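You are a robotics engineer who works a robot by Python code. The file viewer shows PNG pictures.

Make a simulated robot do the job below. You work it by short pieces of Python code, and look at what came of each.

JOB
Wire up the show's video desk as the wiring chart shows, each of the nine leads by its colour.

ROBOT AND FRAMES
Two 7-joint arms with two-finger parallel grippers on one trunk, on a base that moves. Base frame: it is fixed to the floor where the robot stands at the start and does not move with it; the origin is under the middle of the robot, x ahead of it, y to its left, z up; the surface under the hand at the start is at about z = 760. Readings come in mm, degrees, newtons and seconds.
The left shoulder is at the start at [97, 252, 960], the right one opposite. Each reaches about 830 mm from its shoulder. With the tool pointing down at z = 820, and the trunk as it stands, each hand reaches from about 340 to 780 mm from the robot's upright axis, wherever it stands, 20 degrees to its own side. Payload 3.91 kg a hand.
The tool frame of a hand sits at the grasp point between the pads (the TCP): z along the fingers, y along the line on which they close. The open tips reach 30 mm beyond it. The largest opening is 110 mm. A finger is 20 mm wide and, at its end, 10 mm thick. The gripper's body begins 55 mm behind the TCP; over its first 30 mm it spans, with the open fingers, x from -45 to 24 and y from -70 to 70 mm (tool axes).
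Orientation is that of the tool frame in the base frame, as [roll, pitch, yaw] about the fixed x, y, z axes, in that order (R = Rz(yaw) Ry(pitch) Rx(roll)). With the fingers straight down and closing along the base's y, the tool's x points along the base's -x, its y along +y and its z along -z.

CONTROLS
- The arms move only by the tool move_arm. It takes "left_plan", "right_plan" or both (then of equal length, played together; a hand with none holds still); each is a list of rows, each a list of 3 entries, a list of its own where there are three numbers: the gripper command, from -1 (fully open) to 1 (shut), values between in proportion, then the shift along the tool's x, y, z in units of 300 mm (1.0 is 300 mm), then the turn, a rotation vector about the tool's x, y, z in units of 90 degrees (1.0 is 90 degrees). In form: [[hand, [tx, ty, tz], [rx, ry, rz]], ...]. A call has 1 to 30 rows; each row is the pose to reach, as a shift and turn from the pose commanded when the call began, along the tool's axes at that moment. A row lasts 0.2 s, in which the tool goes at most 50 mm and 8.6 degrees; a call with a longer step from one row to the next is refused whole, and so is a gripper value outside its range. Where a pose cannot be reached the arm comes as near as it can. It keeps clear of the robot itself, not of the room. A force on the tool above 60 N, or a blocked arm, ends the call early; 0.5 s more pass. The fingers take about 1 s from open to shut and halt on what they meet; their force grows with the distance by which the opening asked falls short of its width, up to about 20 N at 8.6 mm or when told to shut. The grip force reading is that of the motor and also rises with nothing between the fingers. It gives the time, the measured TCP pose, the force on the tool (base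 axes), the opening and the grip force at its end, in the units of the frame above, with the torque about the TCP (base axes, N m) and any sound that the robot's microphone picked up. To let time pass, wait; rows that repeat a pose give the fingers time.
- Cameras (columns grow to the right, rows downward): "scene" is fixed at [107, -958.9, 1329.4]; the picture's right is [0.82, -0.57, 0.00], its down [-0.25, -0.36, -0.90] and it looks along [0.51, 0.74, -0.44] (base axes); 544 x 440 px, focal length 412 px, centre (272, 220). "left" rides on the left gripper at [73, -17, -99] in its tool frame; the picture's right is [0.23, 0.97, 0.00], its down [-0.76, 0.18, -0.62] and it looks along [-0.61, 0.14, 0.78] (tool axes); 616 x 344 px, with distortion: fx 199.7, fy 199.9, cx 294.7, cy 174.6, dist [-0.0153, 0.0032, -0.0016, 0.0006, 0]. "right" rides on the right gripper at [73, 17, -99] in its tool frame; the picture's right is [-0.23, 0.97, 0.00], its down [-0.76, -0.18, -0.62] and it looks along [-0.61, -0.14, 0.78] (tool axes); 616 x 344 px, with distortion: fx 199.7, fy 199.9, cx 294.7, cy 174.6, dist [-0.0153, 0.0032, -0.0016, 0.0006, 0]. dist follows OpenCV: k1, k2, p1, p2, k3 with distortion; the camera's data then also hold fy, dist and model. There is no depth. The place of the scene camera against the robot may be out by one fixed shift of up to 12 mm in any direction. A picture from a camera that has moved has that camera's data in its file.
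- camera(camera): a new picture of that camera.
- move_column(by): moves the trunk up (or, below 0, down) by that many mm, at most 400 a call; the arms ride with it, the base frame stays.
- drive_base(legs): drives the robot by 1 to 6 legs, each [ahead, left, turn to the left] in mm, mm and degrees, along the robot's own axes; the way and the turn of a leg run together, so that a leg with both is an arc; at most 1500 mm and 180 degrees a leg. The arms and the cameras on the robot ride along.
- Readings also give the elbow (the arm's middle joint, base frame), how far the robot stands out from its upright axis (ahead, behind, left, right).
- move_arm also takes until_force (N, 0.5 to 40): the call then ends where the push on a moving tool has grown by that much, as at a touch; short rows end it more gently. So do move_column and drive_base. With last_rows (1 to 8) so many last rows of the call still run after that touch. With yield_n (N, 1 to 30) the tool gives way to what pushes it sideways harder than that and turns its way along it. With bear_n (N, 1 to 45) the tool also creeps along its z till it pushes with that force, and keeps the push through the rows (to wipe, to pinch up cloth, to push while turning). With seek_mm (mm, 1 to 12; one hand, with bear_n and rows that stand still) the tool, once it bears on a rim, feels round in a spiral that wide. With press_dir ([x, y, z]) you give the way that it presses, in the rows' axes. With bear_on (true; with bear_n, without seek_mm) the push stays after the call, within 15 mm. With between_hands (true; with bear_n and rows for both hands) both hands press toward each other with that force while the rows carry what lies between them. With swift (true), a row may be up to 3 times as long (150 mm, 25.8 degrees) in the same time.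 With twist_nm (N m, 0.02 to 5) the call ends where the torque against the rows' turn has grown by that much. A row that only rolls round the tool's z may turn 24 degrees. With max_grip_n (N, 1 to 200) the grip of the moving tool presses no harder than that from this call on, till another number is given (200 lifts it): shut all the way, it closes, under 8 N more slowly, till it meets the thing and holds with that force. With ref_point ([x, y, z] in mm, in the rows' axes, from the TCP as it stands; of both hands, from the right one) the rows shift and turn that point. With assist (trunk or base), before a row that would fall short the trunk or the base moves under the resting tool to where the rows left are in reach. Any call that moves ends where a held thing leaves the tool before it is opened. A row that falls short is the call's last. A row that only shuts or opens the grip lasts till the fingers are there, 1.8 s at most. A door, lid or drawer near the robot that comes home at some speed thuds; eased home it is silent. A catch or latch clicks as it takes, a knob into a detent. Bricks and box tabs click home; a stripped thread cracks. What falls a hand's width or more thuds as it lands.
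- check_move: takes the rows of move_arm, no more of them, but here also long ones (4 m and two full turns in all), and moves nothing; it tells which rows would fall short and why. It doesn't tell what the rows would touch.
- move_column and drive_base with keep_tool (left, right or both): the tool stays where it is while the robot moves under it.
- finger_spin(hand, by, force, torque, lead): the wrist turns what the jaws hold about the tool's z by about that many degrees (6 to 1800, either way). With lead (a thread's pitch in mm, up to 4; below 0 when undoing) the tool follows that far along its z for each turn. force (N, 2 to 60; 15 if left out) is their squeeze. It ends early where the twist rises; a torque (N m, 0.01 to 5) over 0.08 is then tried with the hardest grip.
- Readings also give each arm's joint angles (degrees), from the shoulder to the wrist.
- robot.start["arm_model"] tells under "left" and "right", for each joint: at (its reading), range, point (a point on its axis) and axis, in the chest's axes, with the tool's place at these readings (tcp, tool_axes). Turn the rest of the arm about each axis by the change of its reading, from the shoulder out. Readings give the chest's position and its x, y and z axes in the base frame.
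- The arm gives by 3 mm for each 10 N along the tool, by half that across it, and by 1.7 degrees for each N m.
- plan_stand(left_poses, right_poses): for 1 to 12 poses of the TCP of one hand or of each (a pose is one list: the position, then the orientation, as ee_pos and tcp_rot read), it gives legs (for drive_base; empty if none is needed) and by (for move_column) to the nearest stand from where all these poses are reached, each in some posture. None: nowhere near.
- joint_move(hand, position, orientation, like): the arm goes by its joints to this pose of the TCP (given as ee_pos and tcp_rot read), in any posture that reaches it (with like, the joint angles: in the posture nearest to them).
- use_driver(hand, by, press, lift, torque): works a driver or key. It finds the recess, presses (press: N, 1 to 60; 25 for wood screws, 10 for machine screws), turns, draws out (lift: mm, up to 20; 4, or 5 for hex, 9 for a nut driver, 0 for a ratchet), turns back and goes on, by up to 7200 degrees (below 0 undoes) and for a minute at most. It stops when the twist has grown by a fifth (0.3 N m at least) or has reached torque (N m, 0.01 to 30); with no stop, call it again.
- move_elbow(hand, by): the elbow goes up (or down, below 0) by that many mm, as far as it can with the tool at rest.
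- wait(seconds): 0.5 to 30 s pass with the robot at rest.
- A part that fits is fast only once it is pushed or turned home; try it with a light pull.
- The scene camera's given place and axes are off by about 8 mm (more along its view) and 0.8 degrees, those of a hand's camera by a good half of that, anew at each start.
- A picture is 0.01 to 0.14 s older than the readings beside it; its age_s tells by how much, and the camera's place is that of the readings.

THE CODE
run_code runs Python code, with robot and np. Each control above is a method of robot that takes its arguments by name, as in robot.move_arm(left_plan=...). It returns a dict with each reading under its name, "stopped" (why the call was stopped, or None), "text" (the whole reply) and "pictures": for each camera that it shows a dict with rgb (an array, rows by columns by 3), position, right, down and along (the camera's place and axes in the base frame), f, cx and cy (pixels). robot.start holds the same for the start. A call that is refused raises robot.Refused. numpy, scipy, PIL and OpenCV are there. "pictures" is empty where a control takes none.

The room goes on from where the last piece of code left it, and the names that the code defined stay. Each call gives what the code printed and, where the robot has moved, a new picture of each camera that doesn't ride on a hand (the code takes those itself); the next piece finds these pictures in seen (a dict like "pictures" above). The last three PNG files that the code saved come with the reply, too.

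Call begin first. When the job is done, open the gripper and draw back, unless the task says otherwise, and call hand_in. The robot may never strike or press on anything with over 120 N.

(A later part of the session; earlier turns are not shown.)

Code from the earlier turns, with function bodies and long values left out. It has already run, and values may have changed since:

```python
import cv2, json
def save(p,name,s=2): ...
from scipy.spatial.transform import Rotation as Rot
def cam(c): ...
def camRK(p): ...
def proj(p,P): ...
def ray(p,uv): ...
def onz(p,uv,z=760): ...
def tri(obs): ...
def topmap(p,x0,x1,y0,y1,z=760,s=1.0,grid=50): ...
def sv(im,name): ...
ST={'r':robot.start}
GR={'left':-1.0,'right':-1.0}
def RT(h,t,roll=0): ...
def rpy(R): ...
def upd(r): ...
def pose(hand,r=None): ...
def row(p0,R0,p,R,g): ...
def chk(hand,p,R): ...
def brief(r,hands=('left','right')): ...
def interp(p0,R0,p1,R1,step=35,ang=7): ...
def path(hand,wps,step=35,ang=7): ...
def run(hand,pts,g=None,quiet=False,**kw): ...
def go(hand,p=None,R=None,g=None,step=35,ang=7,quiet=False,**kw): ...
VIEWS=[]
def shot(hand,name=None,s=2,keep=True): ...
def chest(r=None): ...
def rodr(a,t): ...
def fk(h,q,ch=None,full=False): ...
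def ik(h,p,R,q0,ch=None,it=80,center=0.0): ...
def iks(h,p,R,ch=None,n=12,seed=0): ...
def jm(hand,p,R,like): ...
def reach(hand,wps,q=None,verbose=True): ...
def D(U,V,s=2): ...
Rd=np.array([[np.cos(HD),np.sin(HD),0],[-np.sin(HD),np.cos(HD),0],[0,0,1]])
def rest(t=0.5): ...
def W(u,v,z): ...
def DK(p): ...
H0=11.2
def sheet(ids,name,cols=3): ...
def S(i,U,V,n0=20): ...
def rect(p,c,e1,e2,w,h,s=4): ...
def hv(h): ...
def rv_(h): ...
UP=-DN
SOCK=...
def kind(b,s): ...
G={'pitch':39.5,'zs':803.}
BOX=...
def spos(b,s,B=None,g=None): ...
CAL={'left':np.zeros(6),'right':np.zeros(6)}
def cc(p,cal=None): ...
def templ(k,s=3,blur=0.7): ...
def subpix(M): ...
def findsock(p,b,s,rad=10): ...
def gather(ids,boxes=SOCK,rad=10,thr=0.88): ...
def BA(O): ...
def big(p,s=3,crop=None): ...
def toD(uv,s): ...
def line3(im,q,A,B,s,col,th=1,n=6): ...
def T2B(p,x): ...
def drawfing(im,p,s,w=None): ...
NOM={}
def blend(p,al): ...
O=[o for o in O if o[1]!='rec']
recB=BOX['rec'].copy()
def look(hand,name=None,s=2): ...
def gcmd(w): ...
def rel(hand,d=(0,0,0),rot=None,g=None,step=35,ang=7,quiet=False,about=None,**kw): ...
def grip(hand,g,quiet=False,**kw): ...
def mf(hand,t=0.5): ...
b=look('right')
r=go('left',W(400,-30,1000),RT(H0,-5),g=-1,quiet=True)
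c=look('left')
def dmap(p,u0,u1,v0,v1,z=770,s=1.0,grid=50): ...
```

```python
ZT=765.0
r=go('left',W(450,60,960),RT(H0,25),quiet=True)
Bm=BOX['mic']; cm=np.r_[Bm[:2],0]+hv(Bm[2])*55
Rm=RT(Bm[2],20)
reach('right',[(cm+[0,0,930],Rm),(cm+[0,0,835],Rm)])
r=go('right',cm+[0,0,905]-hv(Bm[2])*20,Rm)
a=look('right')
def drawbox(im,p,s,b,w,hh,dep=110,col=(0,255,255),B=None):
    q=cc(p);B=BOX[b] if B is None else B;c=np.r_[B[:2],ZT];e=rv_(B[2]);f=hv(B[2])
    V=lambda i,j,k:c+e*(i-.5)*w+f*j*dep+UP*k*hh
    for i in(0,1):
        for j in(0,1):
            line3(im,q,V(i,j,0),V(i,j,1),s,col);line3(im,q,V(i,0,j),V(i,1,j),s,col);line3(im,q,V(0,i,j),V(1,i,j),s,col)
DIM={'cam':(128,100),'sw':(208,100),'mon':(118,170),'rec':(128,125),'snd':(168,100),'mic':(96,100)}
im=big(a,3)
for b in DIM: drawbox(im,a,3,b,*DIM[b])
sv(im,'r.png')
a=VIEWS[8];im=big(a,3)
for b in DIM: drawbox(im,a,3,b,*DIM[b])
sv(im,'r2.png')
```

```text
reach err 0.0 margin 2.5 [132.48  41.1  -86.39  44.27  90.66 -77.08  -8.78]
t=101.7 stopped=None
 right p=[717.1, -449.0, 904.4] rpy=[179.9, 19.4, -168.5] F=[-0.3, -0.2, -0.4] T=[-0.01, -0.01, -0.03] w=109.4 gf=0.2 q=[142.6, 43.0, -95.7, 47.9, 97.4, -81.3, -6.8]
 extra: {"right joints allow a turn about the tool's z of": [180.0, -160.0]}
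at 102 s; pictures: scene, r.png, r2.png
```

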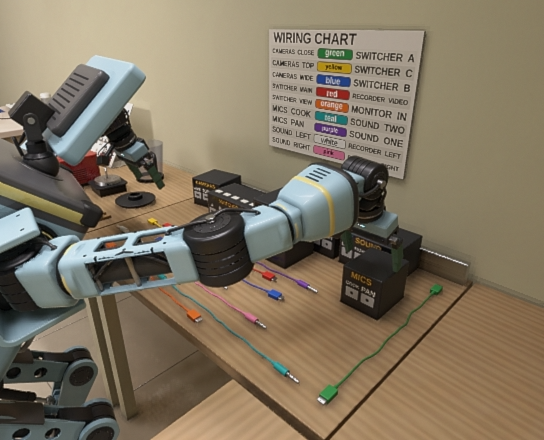

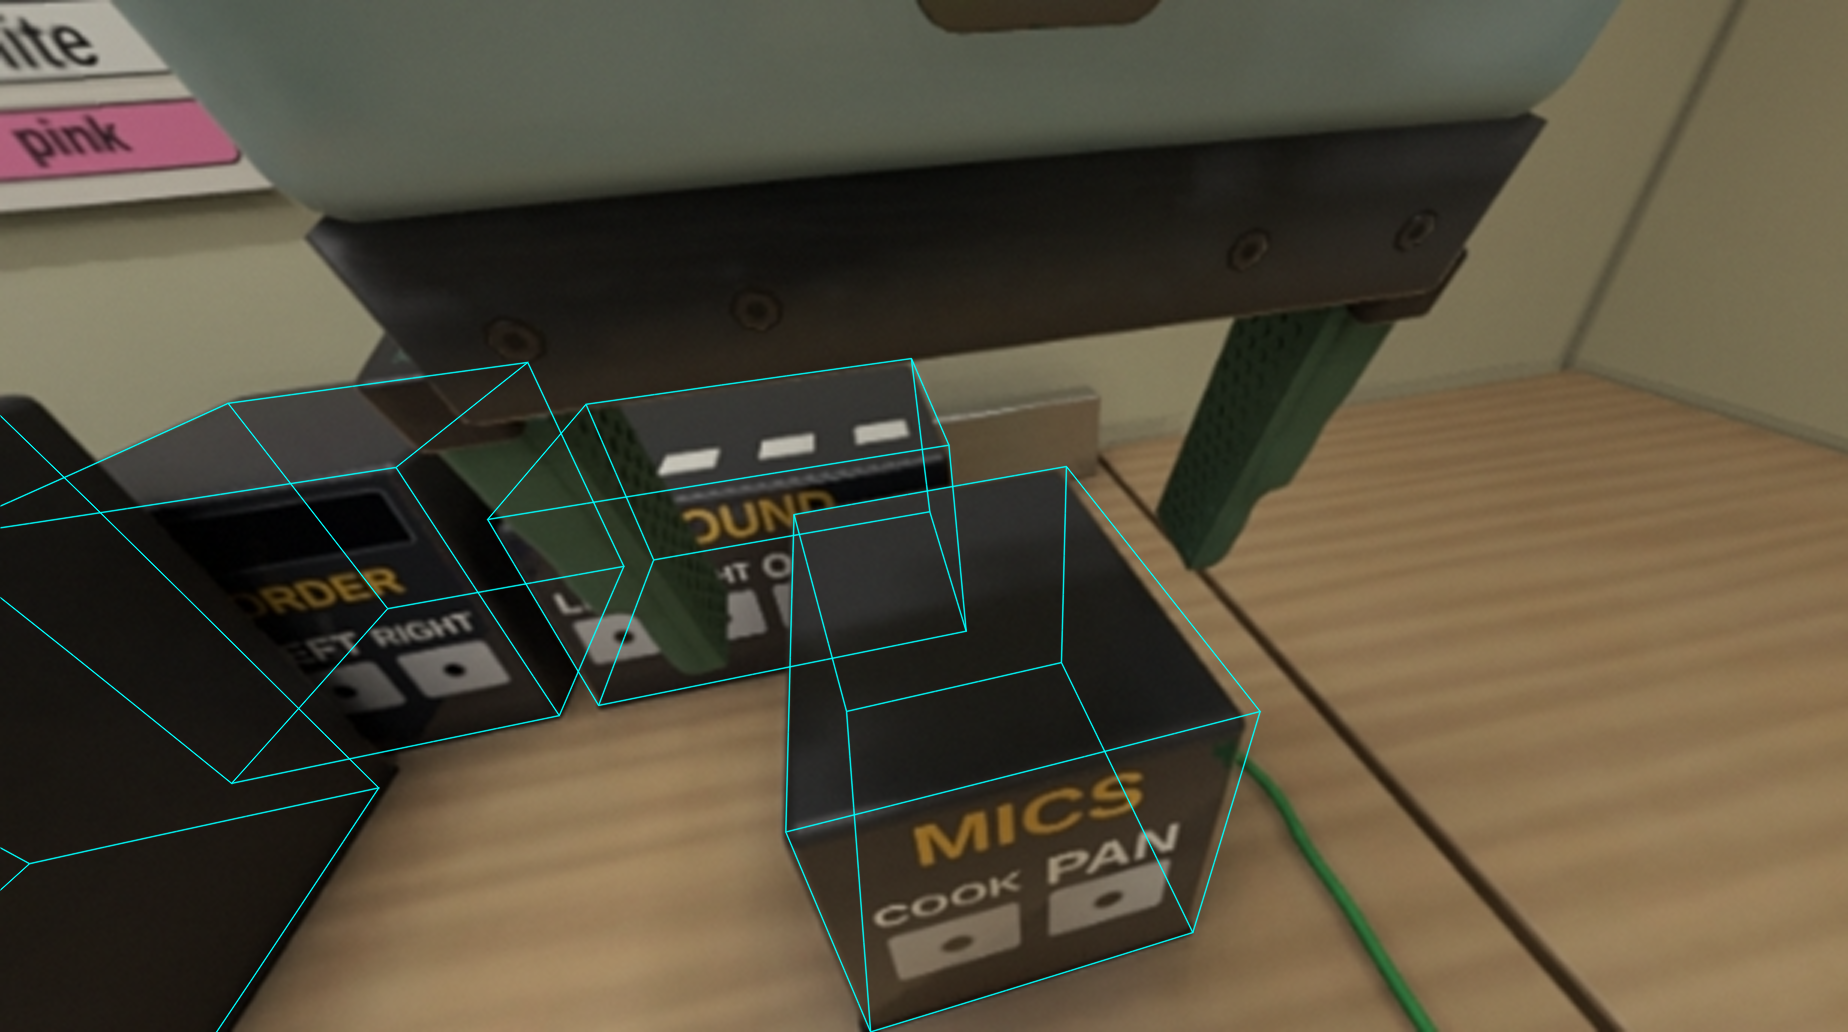

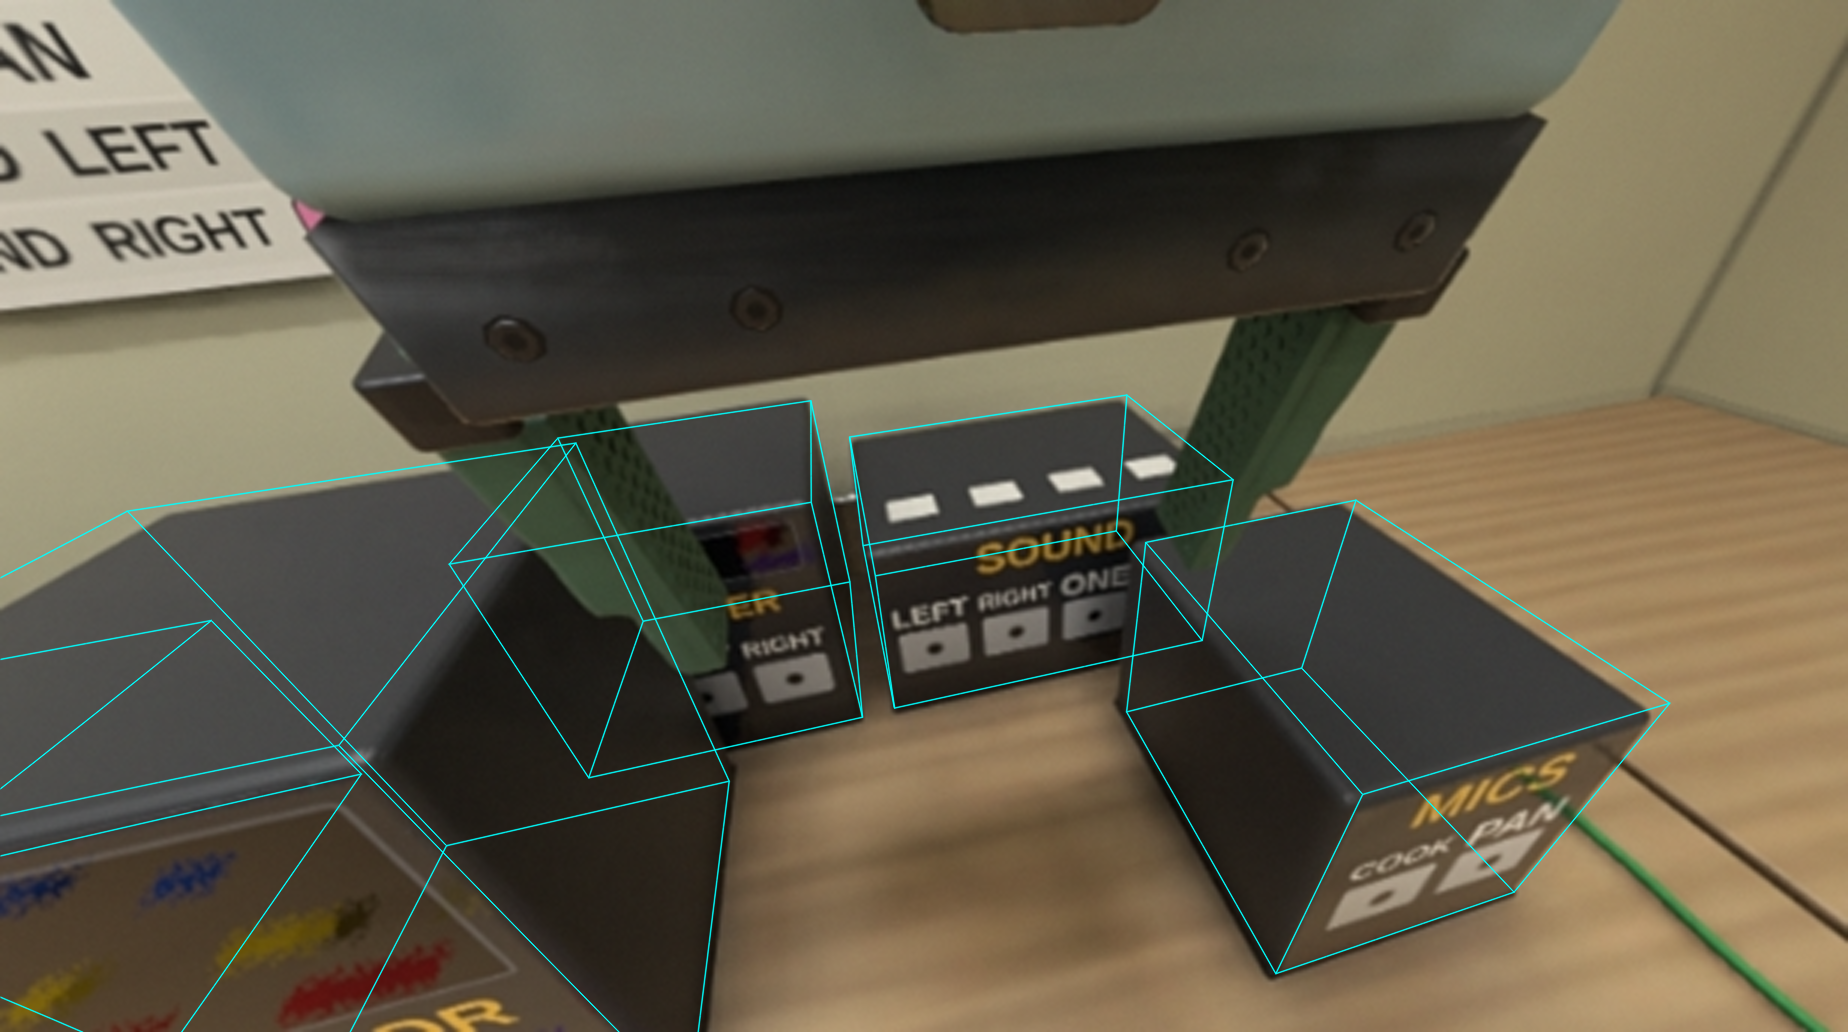

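```python
QD={'left':np.array([150,38,-90,100,90,-90,85.]),'right':np.array([135,45,-80,70,90,-85,15.])}
def best(h,p,R,ch=None):
    q,e,mg=ik(h,np.array(p,float),R,QD[h],ch,it=60,center=0.1); return q,e,mg
def ch_at(u,v,hd):
    c,Rc=np.array([81.,0,969.]),chest()[1]; Rz=Rot.from_euler('z',hd,degrees=True).as_matrix()
    return W(u,v,0)+Rz@c,Rz@Rc
for name,ch in(('now',None),('moved',ch_at(0,-150,H0))):
    print(name)
    for b in SOCK:
        for s in (SOCK[b][0],SOCK[b][-1]):
            p=spos(b,s)-hv(BOX[b][2])*23+UP*22
            print(b,s,[(h,round(best(h,p,RT(BOX[b][2],25),ch)[1]),round(best(h,p,RT(BOX[b][2],25),ch)[2])) for h in('left','right')])
    PL={'purL':(567,-3,90),'purR':(567,-435,-90),'redL':(512,84,90),'redR':(533,-346,-90),'yelL':(497,145,90),'yelR':(500,-283,-90),'bluL':(445,15,90),'bluR':(488,-416,-90),'whL':(404,162,90),'whR':(423,-272,-90),'pkL':(387,-8,90),'pkR':(390,-440,-90),'tlL':(343,-155,90),'tlR':(330,-586,-90),'orL':(328,90,90),'orR':(310,-340,-90),'grN':(347,-680,180),'grF':(770,-675,0)}
    for k,(u,v,hh) in PL.items():
        o=[]
        for h in('left','right'):
            q,e,mg=best(h,W(u,v,794),RT(H0+hh,25),ch); o.append((h,round(e),round(mg)))
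        print(k,o)
```

```text
now
cam W [('left', 0, 31), ('right', 132, 0)]
cam C [('left', 0, 31), ('right', 55, 0)]
sw A [('left', 0, 30), ('right', 0, 14)]
sw V [('left', 0, 26), ('right', 0, 35)]
mon I [('left', 22, 0), ('right', 0, 36)]
mon I [('left', 22, 0), ('right', 0, 36)]
rec V [('left', 193, 7), ('right', 0, 41)]
rec R [('left', 293, 7), ('right', 0, 42)]
snd L [('left', 369, 7), ('right', 0, 43)]
snd 2 [('left', 500, 7), ('right', 10, 0)]
mic C [('left', 337, 0), ('right', 0, 42)]
mic P [('left', 388, 0), ('right', 0, 42)]
purL [('left', 0, 6), ('right', 0, 27)]
purR [('left', 262, 0), ('right', 0, 17)]
redL [('left', 0, 0), ('right', 0, 18)]
redR [('left', 3, 0), ('right', 0, 16)]
yelL [('left', 0, 0), ('right', 0, 9)]
yelR [('left', 0, 17), ('right', 0, 16)]
bluL [('left', 9, 0), ('right', 0, 34)]
bluR [('left', 110, 0), ('right', 0, 15)]
whL [('left', 42, 0), ('right', 0, 10)]
whR [('left', 0, 20), ('right', 0, 10)]
pkL [('left', 38, 0), ('right', 0, 27)]
pkR [('left', 95, 0), ('right', 0, 11)]
tlL [('left', 38, 0), ('right', 0, 9)]
tlR [('left', 402, 0), ('right', 0, 14)]
orL [('left', 84, 0), ('right', 0, 22)]
orR [('left', 0, 3), ('right', 0, 2)]
grN [('left', 764, 0), ('right', 76, 0)]
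grF [('left', 632, 8), ('right', 135, 0)]
moved
cam W [('left', 0, 37), ('right', 365, 0)]
cam C [('left', 0, 36), ('right', 98, 0)]
sw A [('left', 0, 34), ('right', 0, 4)]
sw V [('left', 0, 33), ('right', 0, 31)]
mon I [('left', 0, 12), ('right', 0, 29)]
mon I [('left', 0, 12), ('right', 0, 29)]
rec V [('left', 40, 0), ('right', 0, 36)]
rec R [('left', 104, 0), ('right', 0, 37)]
snd L [('left', 379, 0), ('right', 0, 38)]
snd 2 [('left', 544, 0), ('right', 0, 41)]
mic C [('left', 327, 0), ('right', 0, 34)]
mic P [('left', 381, 0), ('right', 0, 38)]
purL [('left', 0, 17), ('right', 0, 20)]
purR [('left', 69, 0), ('right', 0, 14)]
redL [('left', 0, 13), ('right', 0, 8)]
redR [('left', 0, 14), ('right', 0, 13)]
yelL [('left', 0, 13), ('right', 42, 0)]
yelR [('left', 0, 27), ('right', 0, 4)]
bluL [('left', 0, 0), ('right', 0, 23)]
bluR [('left', 0, 3), ('right', 0, 13)]
whL [('left', 0, 8), ('right', 51, 0)]
whR [('left', 0, 31), ('right', 1, 0)]
pkL [('left', 21, 0), ('right', 0, 27)]
pkR [('left', 0, 1), ('right', 0, 2)]
tlL [('left', 38, 0), ('right', 0, 8)]
tlR [('left', 324, 0), ('right', 1, 0)]
orL [('left', 51, 0), ('right', 0, 8)]
orR [('left', 0, 15), ('right', 62, 0)]
grN [('left', 670, 0), ('right', 0, 0)]
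grF [('left', 659, 0), ('right', 13, 0)]
at 102 s; pictures: none, as the robot has not moved
```

```python
cm=np.r_[Bm[:2],0]+hv(Bm[2])*52
r=go('right',cm+[0,0,838],Rm,until_force=6,step=10)
f0=mf('right');print(f0)
a=look('right','r.png')
if not r['stopped']:
    r=grip('right',1.0)
    print(mf('right'))
    for k in range(3):
        r=rel('right',[0,0,2.5],until_force=15,quiet=True); print(mf('right'),ST['r']['right_ee_pos'],ST['r']['right_wrist_torque'],ST['r']['right_width'])
        if r['stopped']: break
a=look('right','r2.png')
```

```text
t=106.0 stopped=None
 right p=[734.2, -448.9, 835.4] rpy=[180.0, 20.0, -168.2] F=[-0.5, 0.4, 0.0] T=[-0.03, 0.06, -0.01] w=109.4 gf=0.2 q=[134.8, 41.8, -94.0, 45.3, 96.2, -74.3, -8.5]
 extra: {"right joints allow a turn about the tool's z of": [180.0, -160.0]}
[-0.11 -0.15  0.06]
t=108.1 stopped=None
 right p=[734.2, -448.5, 835.7] rpy=[179.9, 20.0, -167.8] F=[-2.0, 2.4, -0.9] T=[-0.06, 0.2, -0.15] w=100.1 gf=20.0 q=[134.7, 41.7, -93.8, 45.1, 96.3, -74.3, -9.2]
 extra: {'left_mean force': [-0.04, 0.08, 0.02], 'right_mean force': [-1.78, 1.34, 0.13], "right joints allow a turn about the tool's z of": [180.0, -160.0]}
[-3.62  1.93 -0.12]
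[-2.51  1.35 -5.33] [734.2, -448.8, 835.7] [0.09, -0.24, 0.07] 100.0
[-1.65  1.87 -8.81] [734.1, -448.8, 836.6] [-0.02, -0.06, 0.07] 100.0
[ -0.26   0.24 -13.76] [735.4, -449.7, 839.0] [0.0, 0.1, -0.02] 100.0
at 113 s; pictures: scene, r.png, r2.png
```

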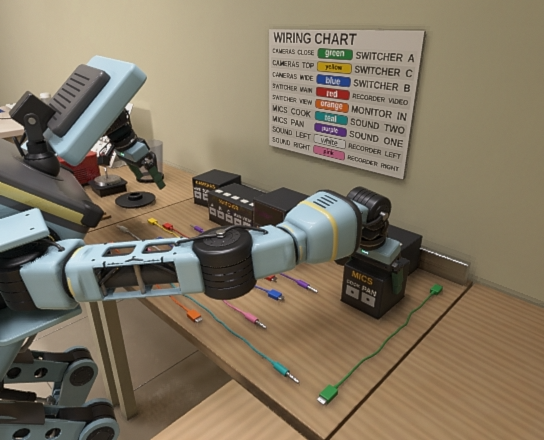

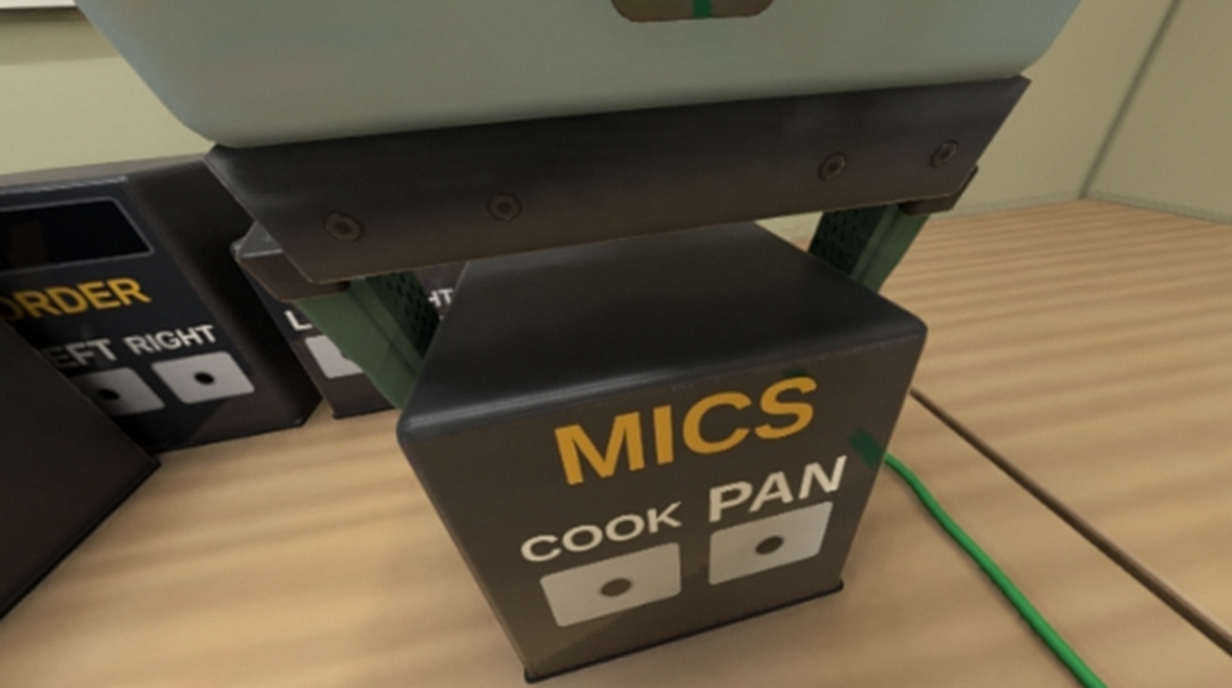

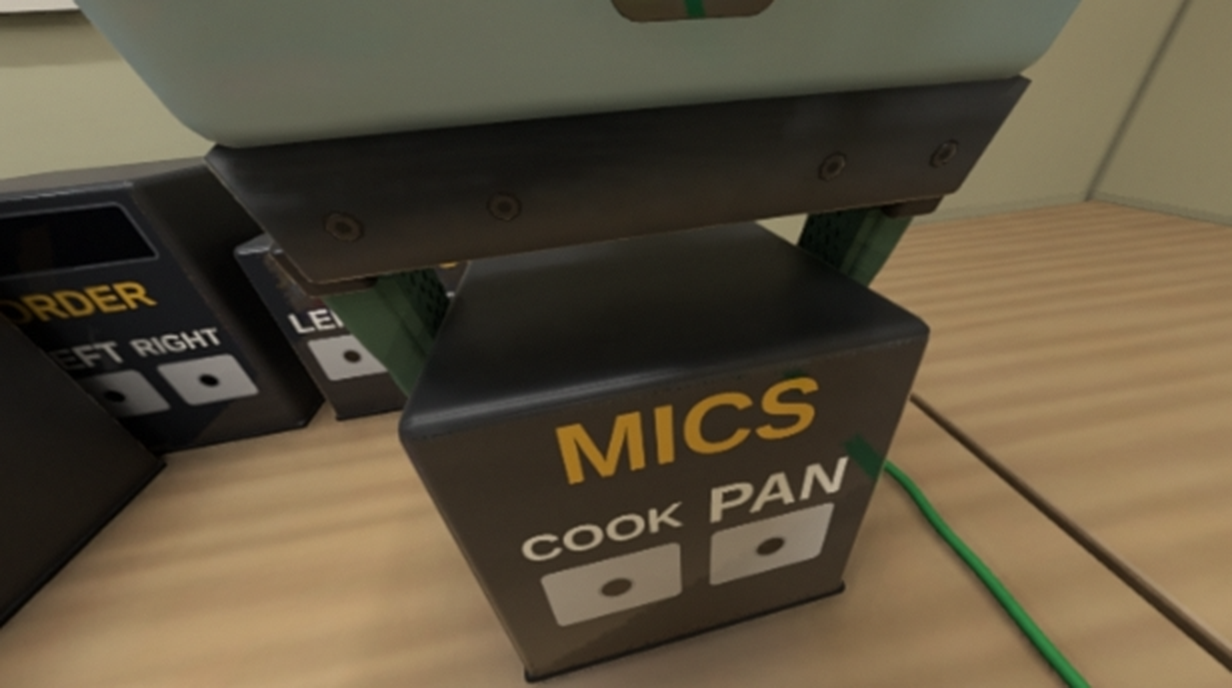

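```python
r=rel('right',[0,0,5],until_force=8,quiet=True); print(mf('right'),ST['r']['right_ee_pos'],ST['r']['right_wrist_torque'],ST['r']['right_width'])
for t in(25,30,35):
    p=spos('snd','2')-hv(BOX['snd'][2])*20+UP*22; print(t,best('right',p,RT(BOX['snd'][2],t)))
p0,R0=pose('right');print(DK(p0))
Wp=[(W(500,-600,858),None),(W(430,-785,858),RT(H0-5,20))]
reach('right',Wp)
print(chk('right',*Wp[1])['text'])
```

```text
[  0.23   0.2  -13.48] [734.0, -449.9, 848.0] [-0.01, 0.13, -0.01] 100.0
25 (array([130.57,  17.31, -78.  ,   2.  ,  88.59, -70.67, -27.94]), np.float64(11.370956852116429), np.float64(0.0))
30 (array([127.31,  28.54, -75.52,  24.67,  85.17, -66.51, -16.82]), np.float64(5.912716652107964e-13), np.float64(22.674110677343617))
35 (array([124.73,  35.09, -74.81,  37.44,  83.94, -61.49, -10.81]), np.float64(4.97199409771213e-13), np.float64(35.43793931240632))
[ 632.64 -583.9   848.  ]
reach err 0.0 margin 31.1 [133.28  69.49 -81.07  48.49  91.29 -83.89 -27.42]
every row is in reach
at 115 s; pictures: scene
```

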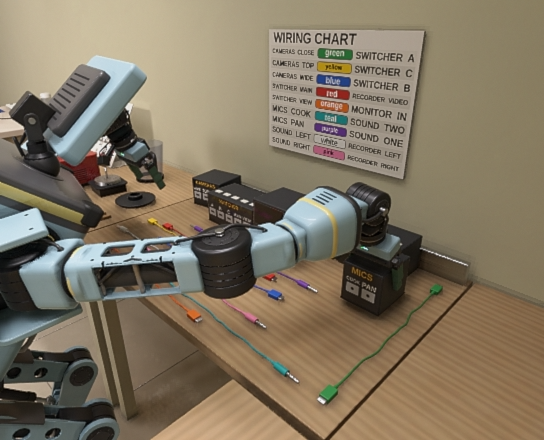

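```python
r=run('right',path('right',[(W(600,-590,857),None),(W(450,-790,857),RT(H0,20))],step=12,ang=3))
print(mf('right'))
a=look('right','r.png')
r=rel('right',[0,0,-26],step=2,until_force=10)
print(mf('right'))
```

```text
t=119.8 stopped=None
 right p=[597.1, -681.7, 865.9] rpy=[179.9, 20.9, -168.5] F=[2.8, 8.7, 5.1] T=[-0.18, -0.09, 0.11] w=100.7 gf=20.2 q=[135.1, 62.6, -85.4, 36.5, 95.7, -83.0, -37.8]
 extra: {"right joints allow a turn about the tool's z of": [210.0, -130.0]}
[4.54 7.24 5.44]
t=122.2 stopped=stopped in row 4 (right hand): the force on the tool changed by as much as was asked; the commanded pose now lies on the row's line, as far along as the tool got
 right p=[597.3, -683.0, 865.6] rpy=[-180.0, 21.7, -168.3] F=[-1.5, 1.7, -2.9] T=[0.04, 0.06, -0.1] w=100.6 gf=19.7 q=[134.7, 63.0, -84.5, 37.0, 95.7, -82.6, -38.0]
 extra: {"right joints allow a turn about the tool's z of": [210.0, -130.0], 'stopped in row 4 (right hand)': "the force on the tool changed by as much as was asked; the commanded pose now lies on the row's line, as far along as the tool got"}
[-0.62  2.22 -1.55]
at 123 s; pictures: scene, r.png
```

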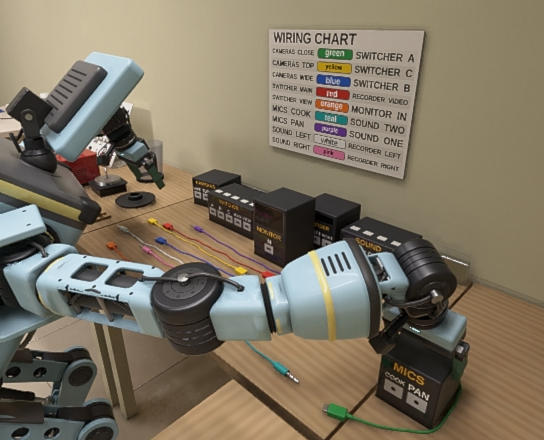

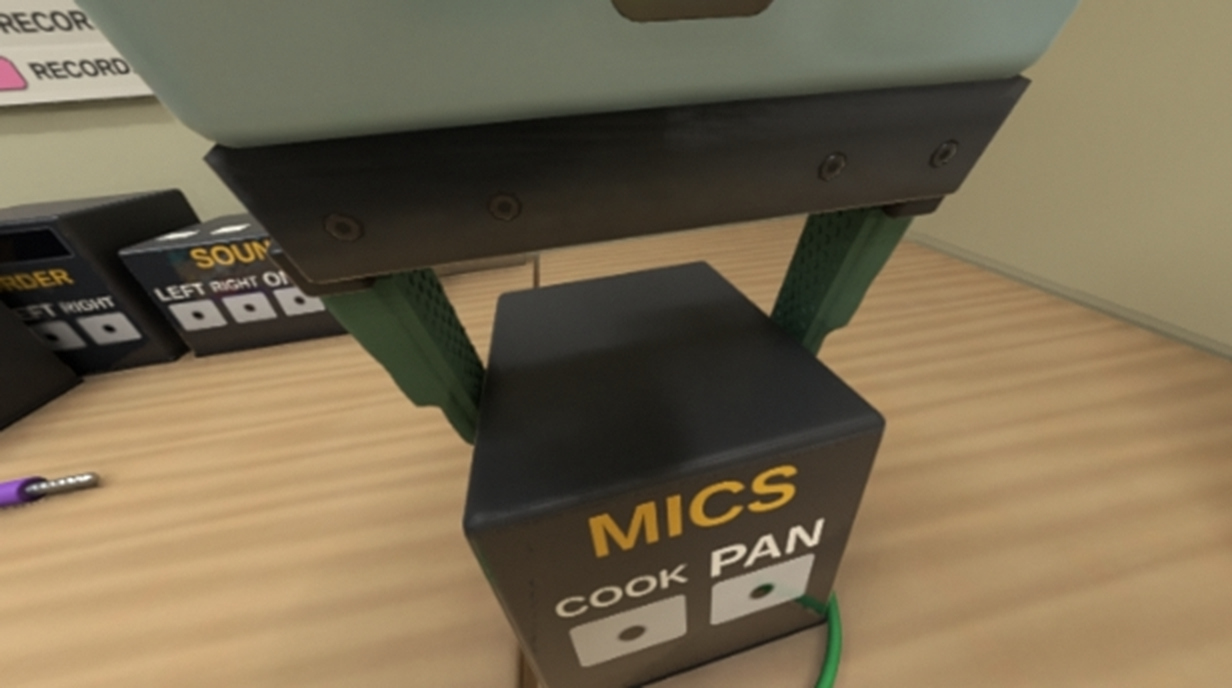

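```python
r=grip('right',-1.0)
r=rel('right',[-10,0,60],step=15)
r=go('right',W(400,-720,960),RT(H0-10,5))
a=look('right','r.png')
sv(dmap(a,230,750,-950,-450,s=2),'m1.png')
```

```text
t=124.0 stopped=None
 right p=[598.0, -685.3, 862.4] rpy=[-179.8, 21.2, -168.1] F=[0.6, 1.0, -0.6] T=[-0.03, -0.02, 0.0] w=110.3 gf=0.0 q=[134.4, 62.7, -84.6, 36.4, 95.5, -82.4, -38.3]
 extra: {'left_mean force': [0.17, 0.26, 0.14], 'right_mean force': [0.03, 0.01, -0.12], "right joints allow a turn about the tool's z of": [210.0, -130.0]}
t=125.3 stopped=None
 right p=[587.2, -684.4, 921.8] rpy=[-179.8, 21.3, -168.1] F=[0.4, -0.3, -0.4] T=[-0.01, -0.01, -0.01] w=110.3 gf=0.0 q=[142.0, 61.3, -83.1, 34.1, 90.8, -89.9, -38.5]
 extra: {"right joints allow a turn about the tool's z of": [210.0, -130.0]}
t=126.4 stopped=None
 right p=[532.4, -627.0, 960.5] rpy=[-179.7, 5.3, -179.3] F=[0.8, -0.8, 0.1] T=[0.0, 0.03, 0.0] w=110.3 gf=0.0 q=[150.8, 66.4, -89.5, 56.7, 86.3, -108.1, -11.0]
 extra: {"right joints allow a turn about the tool's z of": [180.0, -160.0]}
at 127 s; pictures: scene, r.png, m1.png
```

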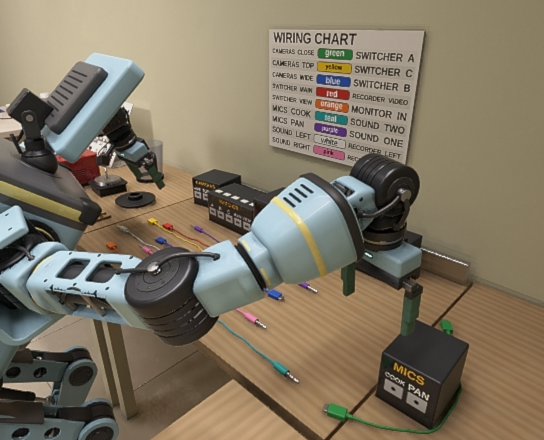

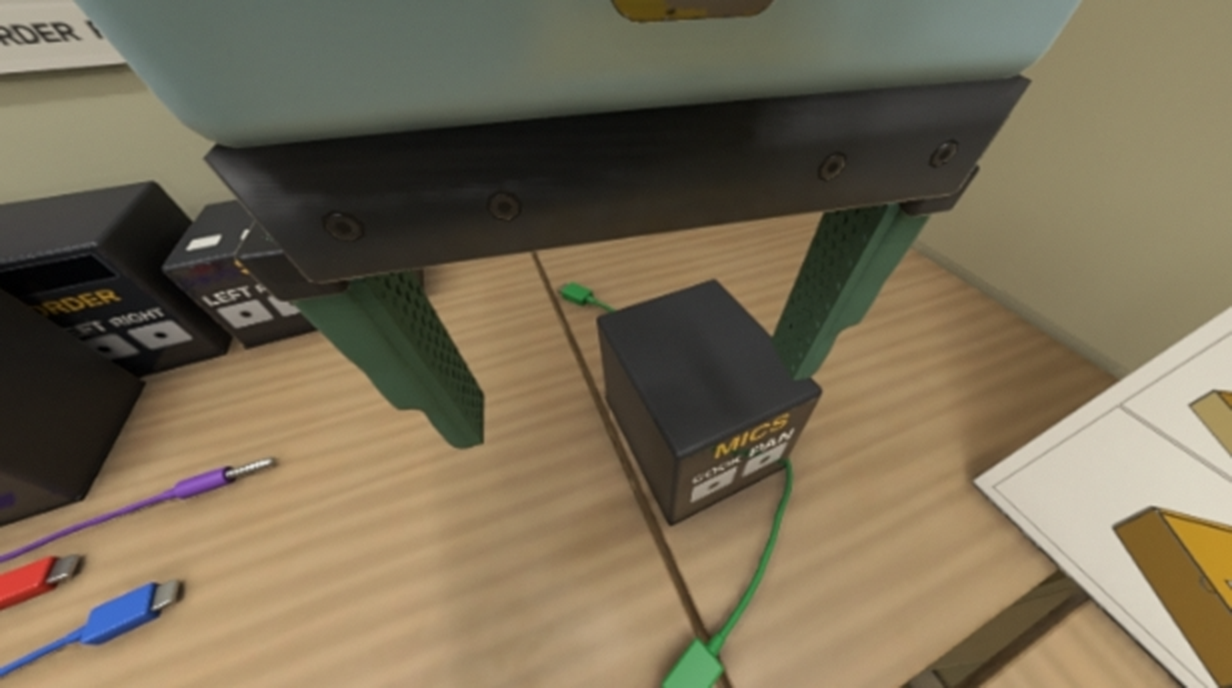

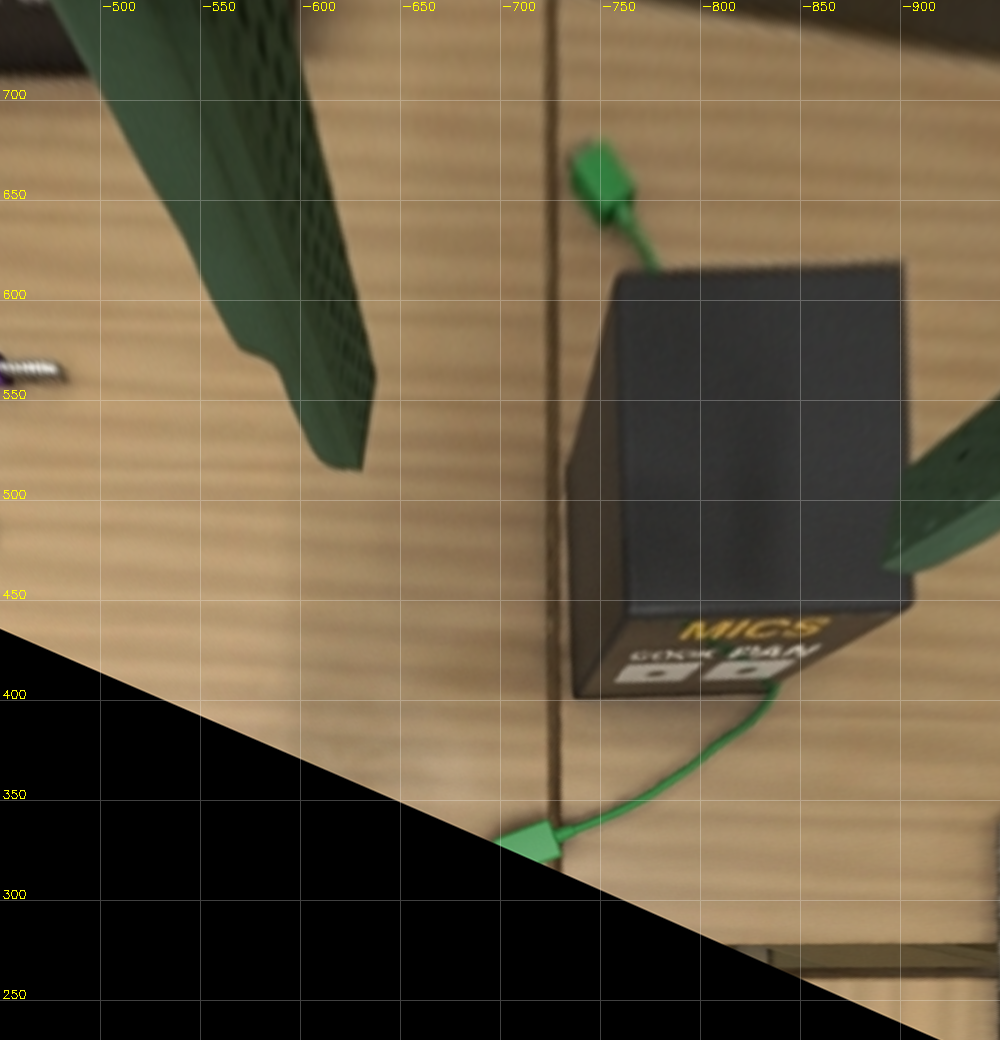

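```python
BOX['mic']=np.r_[W(402,-785,0)[:2],H0+1]
Wp=[(W(350,-600,900),RT(H0-45,15)),(W(330,-580,840),RT(H0-90,25))]
reach('right',Wp)
r=run('right',path('right',Wp),g=gcmd(40))
a=look('right','r.png',3)
```

```text
reach err 0.0 margin 7.9 [ 127.42   84.4   -81.14  120.09   70.71 -107.12  109.63]
t=129.9 stopped=None
 right p=[437.0, -507.0, 841.3] rpy=[-179.8, 24.5, 101.3] F=[-0.4, -0.1, -0.6] T=[0.0, -0.01, 0.01] w=40.7 gf=0.1 q=[135.3, 84.5, -90.3, 119.5, 71.3, -105.5, 109.6]
 extra: {"right joints allow a turn about the tool's z of": [60.0, -280.0]}
at 130 s; pictures: scene, r.png
```

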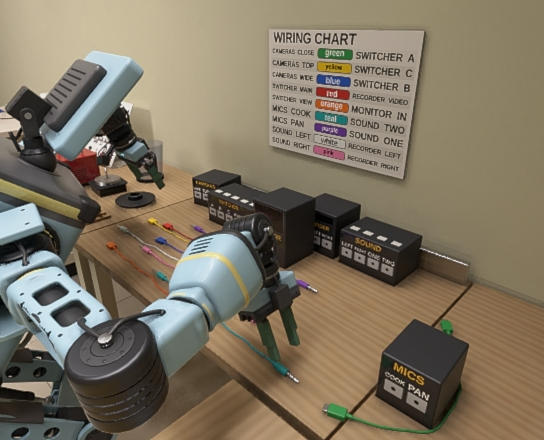

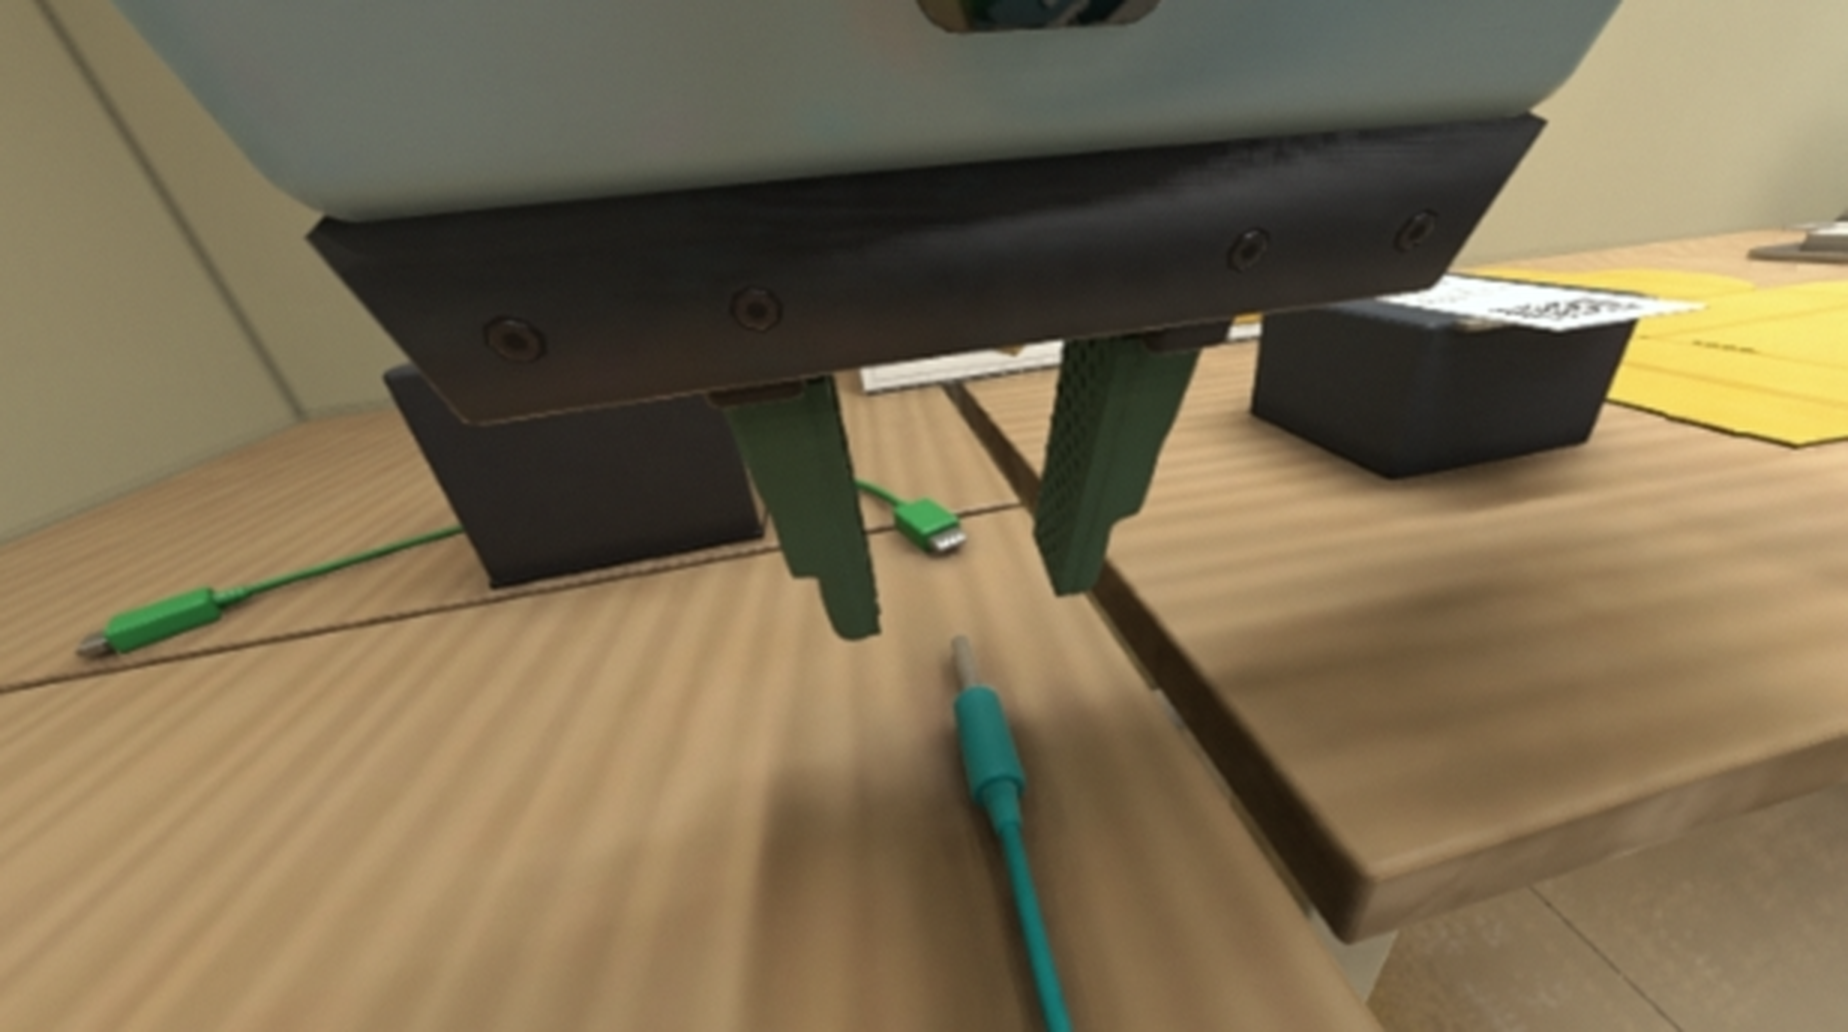

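```python
from scipy.optimize import minimize
from scipy.spatial import ConvexHull
PD={'j':dict(L=30.,w=13.,t=13.,pin=30.,pw=6.3,pt=6.3),'h':dict(L=30.,w=21.,t=11.,pin=9.,pw=14.,pt=4.5)}
KIND={'teal':'j','purple':'j','pink':'j','white':'j','red':'h','yellow':'h','blue':'h','green':'h','orange':'h'}
HUE={'teal':88,'purple':137,'pink':168,'red':1,'yellow':24,'blue':110,'green':62,'orange':9}
def cmask(rgb,col):
    hsv=cv2.cvtColor(rgb.astype(np.float32)/255,cv2.COLOR_RGB2HSV);H=hsv[...,0]/2;S_=hsv[...,1];V=hsv[...,2]
    sg=lambda x:1/(1+np.exp(-np.clip(x,-30,30)))
    if col=='white': return sg((0.24-S_)/0.03)*sg((V-0.35)/0.04)
    dh=np.abs((H-HUE[col]+90)%180-90)
    tol={'teal':22,'purple':22,'pink':16,'red':7,'yellow':6,'blue':22,'green':18,'orange':5}[col]
    smin={'teal':.35,'purple':.25,'pink':.25,'red':.6,'yellow':.63,'blue':.3,'green':.5,'orange':.65}[col]
    return sg((tol-dh)/1.5)*sg((S_-smin)/0.03)*sg((V-0.12)/0.02)
def ring(x,w,t,k,r=1.5):
    if k=='j':
        a=np.linspace(0,2*np.pi,16,endpoint=False); return np.c_[np.full(16,x),w/2*np.cos(a),t/2*np.sin(a)]
    return np.array([(x,sy*(w/2-dy),sz*(t/2-dz)) for sy in(-1,1) for sz in(-1,1) for dy,dz in((0,r*.6),(r*.6,0))])
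def parts(k,d=None):
    d=d or PD[k];L=d['L']/2
    body=np.r_[ring(-L,d['w']-1.5,d['t']-1.5,k),ring(-L+1,d['w'],d['t'],k),ring(L-1,d['w'],d['t'],k),ring(L,d['w']-1.5,d['t']-1.5,k)]
    rel_=np.r_[ring(-L,7,7,'j'),ring(-L-9,5.5,5.5,'j')]
    pin=np.r_[ring(L,d['pw'],d['pt'],k),ring(L+d['pin']-1.5,d['pw'],d['pt'],k),ring(L+d['pin'],d['pw']-2.5,d['pt']-2.5,k)]
    return body,rel_,pin
def RP(h,pitch=0,roll=0): return Rot.from_euler('ZYX',[h,-pitch,roll],degrees=True).as_matrix()
def hull2(q,P):
    uv=proj(q,P); return uv[ConvexHull(uv).vertices]
def sdf(poly,X,Y):
    d=np.full(X.shape,-1e9)
    for a,b in zip(poly,np.roll(poly,-1,0)):
        e=b-a;n=np.hypot(*e)
        if n>1e-6: d=np.maximum(d,((X-a[0])*e[1]-(Y-a[1])*e[0])/n)
    return d
def soft(poly,X,Y,w=0.45): return 1/(1+np.exp(np.clip(sdf(poly,X,Y)/w,-30,30)))
class Crop:
    def __init__(s,p,col,c,rad=55):
        s.q=cc(p);uv=proj(s.q,c);r=rad*200/np.linalg.norm(c-s.q['position'])*1.3
        x0,x1=int(max(0,uv[0]-r)),int(min(616,uv[0]+r));y0,y1=int(max(0,uv[1]-r)),int(min(344,uv[1]+r))
        s.M=cmask(p['rgb'][y0:y1,x0:x1],col);s.X,s.Y=np.meshgrid(np.arange(x0,x1),np.arange(y0,y1));s.col=col
    def cost(s,c,R,k,d=None,w=0.45):
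        b,r,pin=parts(k,d)
        m=np.maximum(soft(hull2(s.q,c+b@R.T),s.X,s.Y,w),soft(hull2(s.q,c+r@R.T),s.X,s.Y,w))
        return -(m*(2*s.M-1)).sum()
def fitplug(p,col,c0,h0,z=None,roll=0,rad=55):
    k=KIND[col];z=ZT+PD[k]['t']/2 if z is None else z
    cr=Crop(p,col,np.r_[c0[:2],z],rad)
    x=np.r_[c0[:2],h0]
    for w,st in((2.5,(8,8,15)),(0.45,(2,2,4))):
        f=lambda x:cr.cost(np.r_[x[:2],z],RP(x[2],0,roll),k,w=w)
        s=minimize(f,x,method='Nelder-Mead',options=dict(initial_simplex=np.r_[[x],x+np.diag(st)],xatol=0.05,fatol=0.05));x=s.x
    c=np.r_[x[:2],z];R=RP(x[2],0,roll)
    area=soft(hull2(cr.q,c+parts(k)[0]@R.T),cr.X,cr.Y).sum()
    return c,x[2],-s.fun/area
def drawplug(im,p,s,k,c,R,col=(255,255,255),d=None):
    q=cc(p)
    for P in parts(k,d):
        cv2.polylines(im,[np.round(toD(hull2(q,c+P@R.T),s)*16).astype(np.int32)],True,col,1,cv2.LINE_AA,4)
def zoom(p,c,s=6,half=(60,50),draw=None):
    im=big(p,s)
    if draw: draw(im,s)
    u,v=toD(proj(cc(p),c),s).astype(int); im=np.pad(im,((half[1]*s*2,)*2,(half[0]*s*2,)*2,(0,0)))
    u=int(np.clip(u,-half[0]*s,616*s+half[0]*s))+half[0]*s*2;v=int(np.clip(v,-half[1]*s,344*s+half[1]*s))+half[1]*s*2
    return im[v-half[1]*s:v+half[1]*s,u-half[0]*s:u+half[0]*s]
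def multifit(ids,col,c0,h0):
    k=KIND[col];crs=[Crop(VIEWS[i],col,c0) for i in ids]
    def un(x):
        d=dict(PD[k]);d.update(L=x[4],w=x[5],t=x[5] if k=='j' else x[6]);return x[:3],RP(x[3]),d
    f=lambda x:sum(cr.cost(un(x)[0],un(x)[1],k,un(x)[2]) for cr in crs)
    x=np.r_[c0,h0,30,PD[k]['w'],PD[k]['t']]
    for _ in range(2):
        x=minimize(f,x,method='Nelder-Mead',options=dict(initial_simplex=np.r_[[x],x+np.eye(7)*2],xatol=0.05,fatol=0.05)).x
    print(col,DK(x[:3]),x[3:]);c,R,d=un(x)
    return np.hstack([zoom(VIEWS[i],c,5,(50,35),lambda im,s:drawplug(im,VIEWS[i],s,k,c,R,d=d)) for i in ids])
r1=multifit([10,11,12,13],'purple',W(567,-435,771),H0-90)
r2=multifit([11,15,16,32],'blue',W(488,-416,771),H0-90)
r3=multifit([22,23,25,26],'purple',W(567,-3,771),H0+90)
r4=multifit([23,27,29,28],'yellow',W(497,145,771),H0+90)
sv(np.vstack([r1,r2,r3,r4]),'s.png')
```

```text
purple [ 565.6  -433.46  769.21] [-78.86  30.7   13.05  16.42]
blue [ 487.76 -412.33  768.47] [-72.54  28.48  18.39  11.23]
purple [567.92  -4.47 768.67] [100.94  31.23  12.93  16.61]
yellow [497.04 147.53 767.71] [101.64  29.78  19.48  11.11]
at 130 s; pictures: s.png
```

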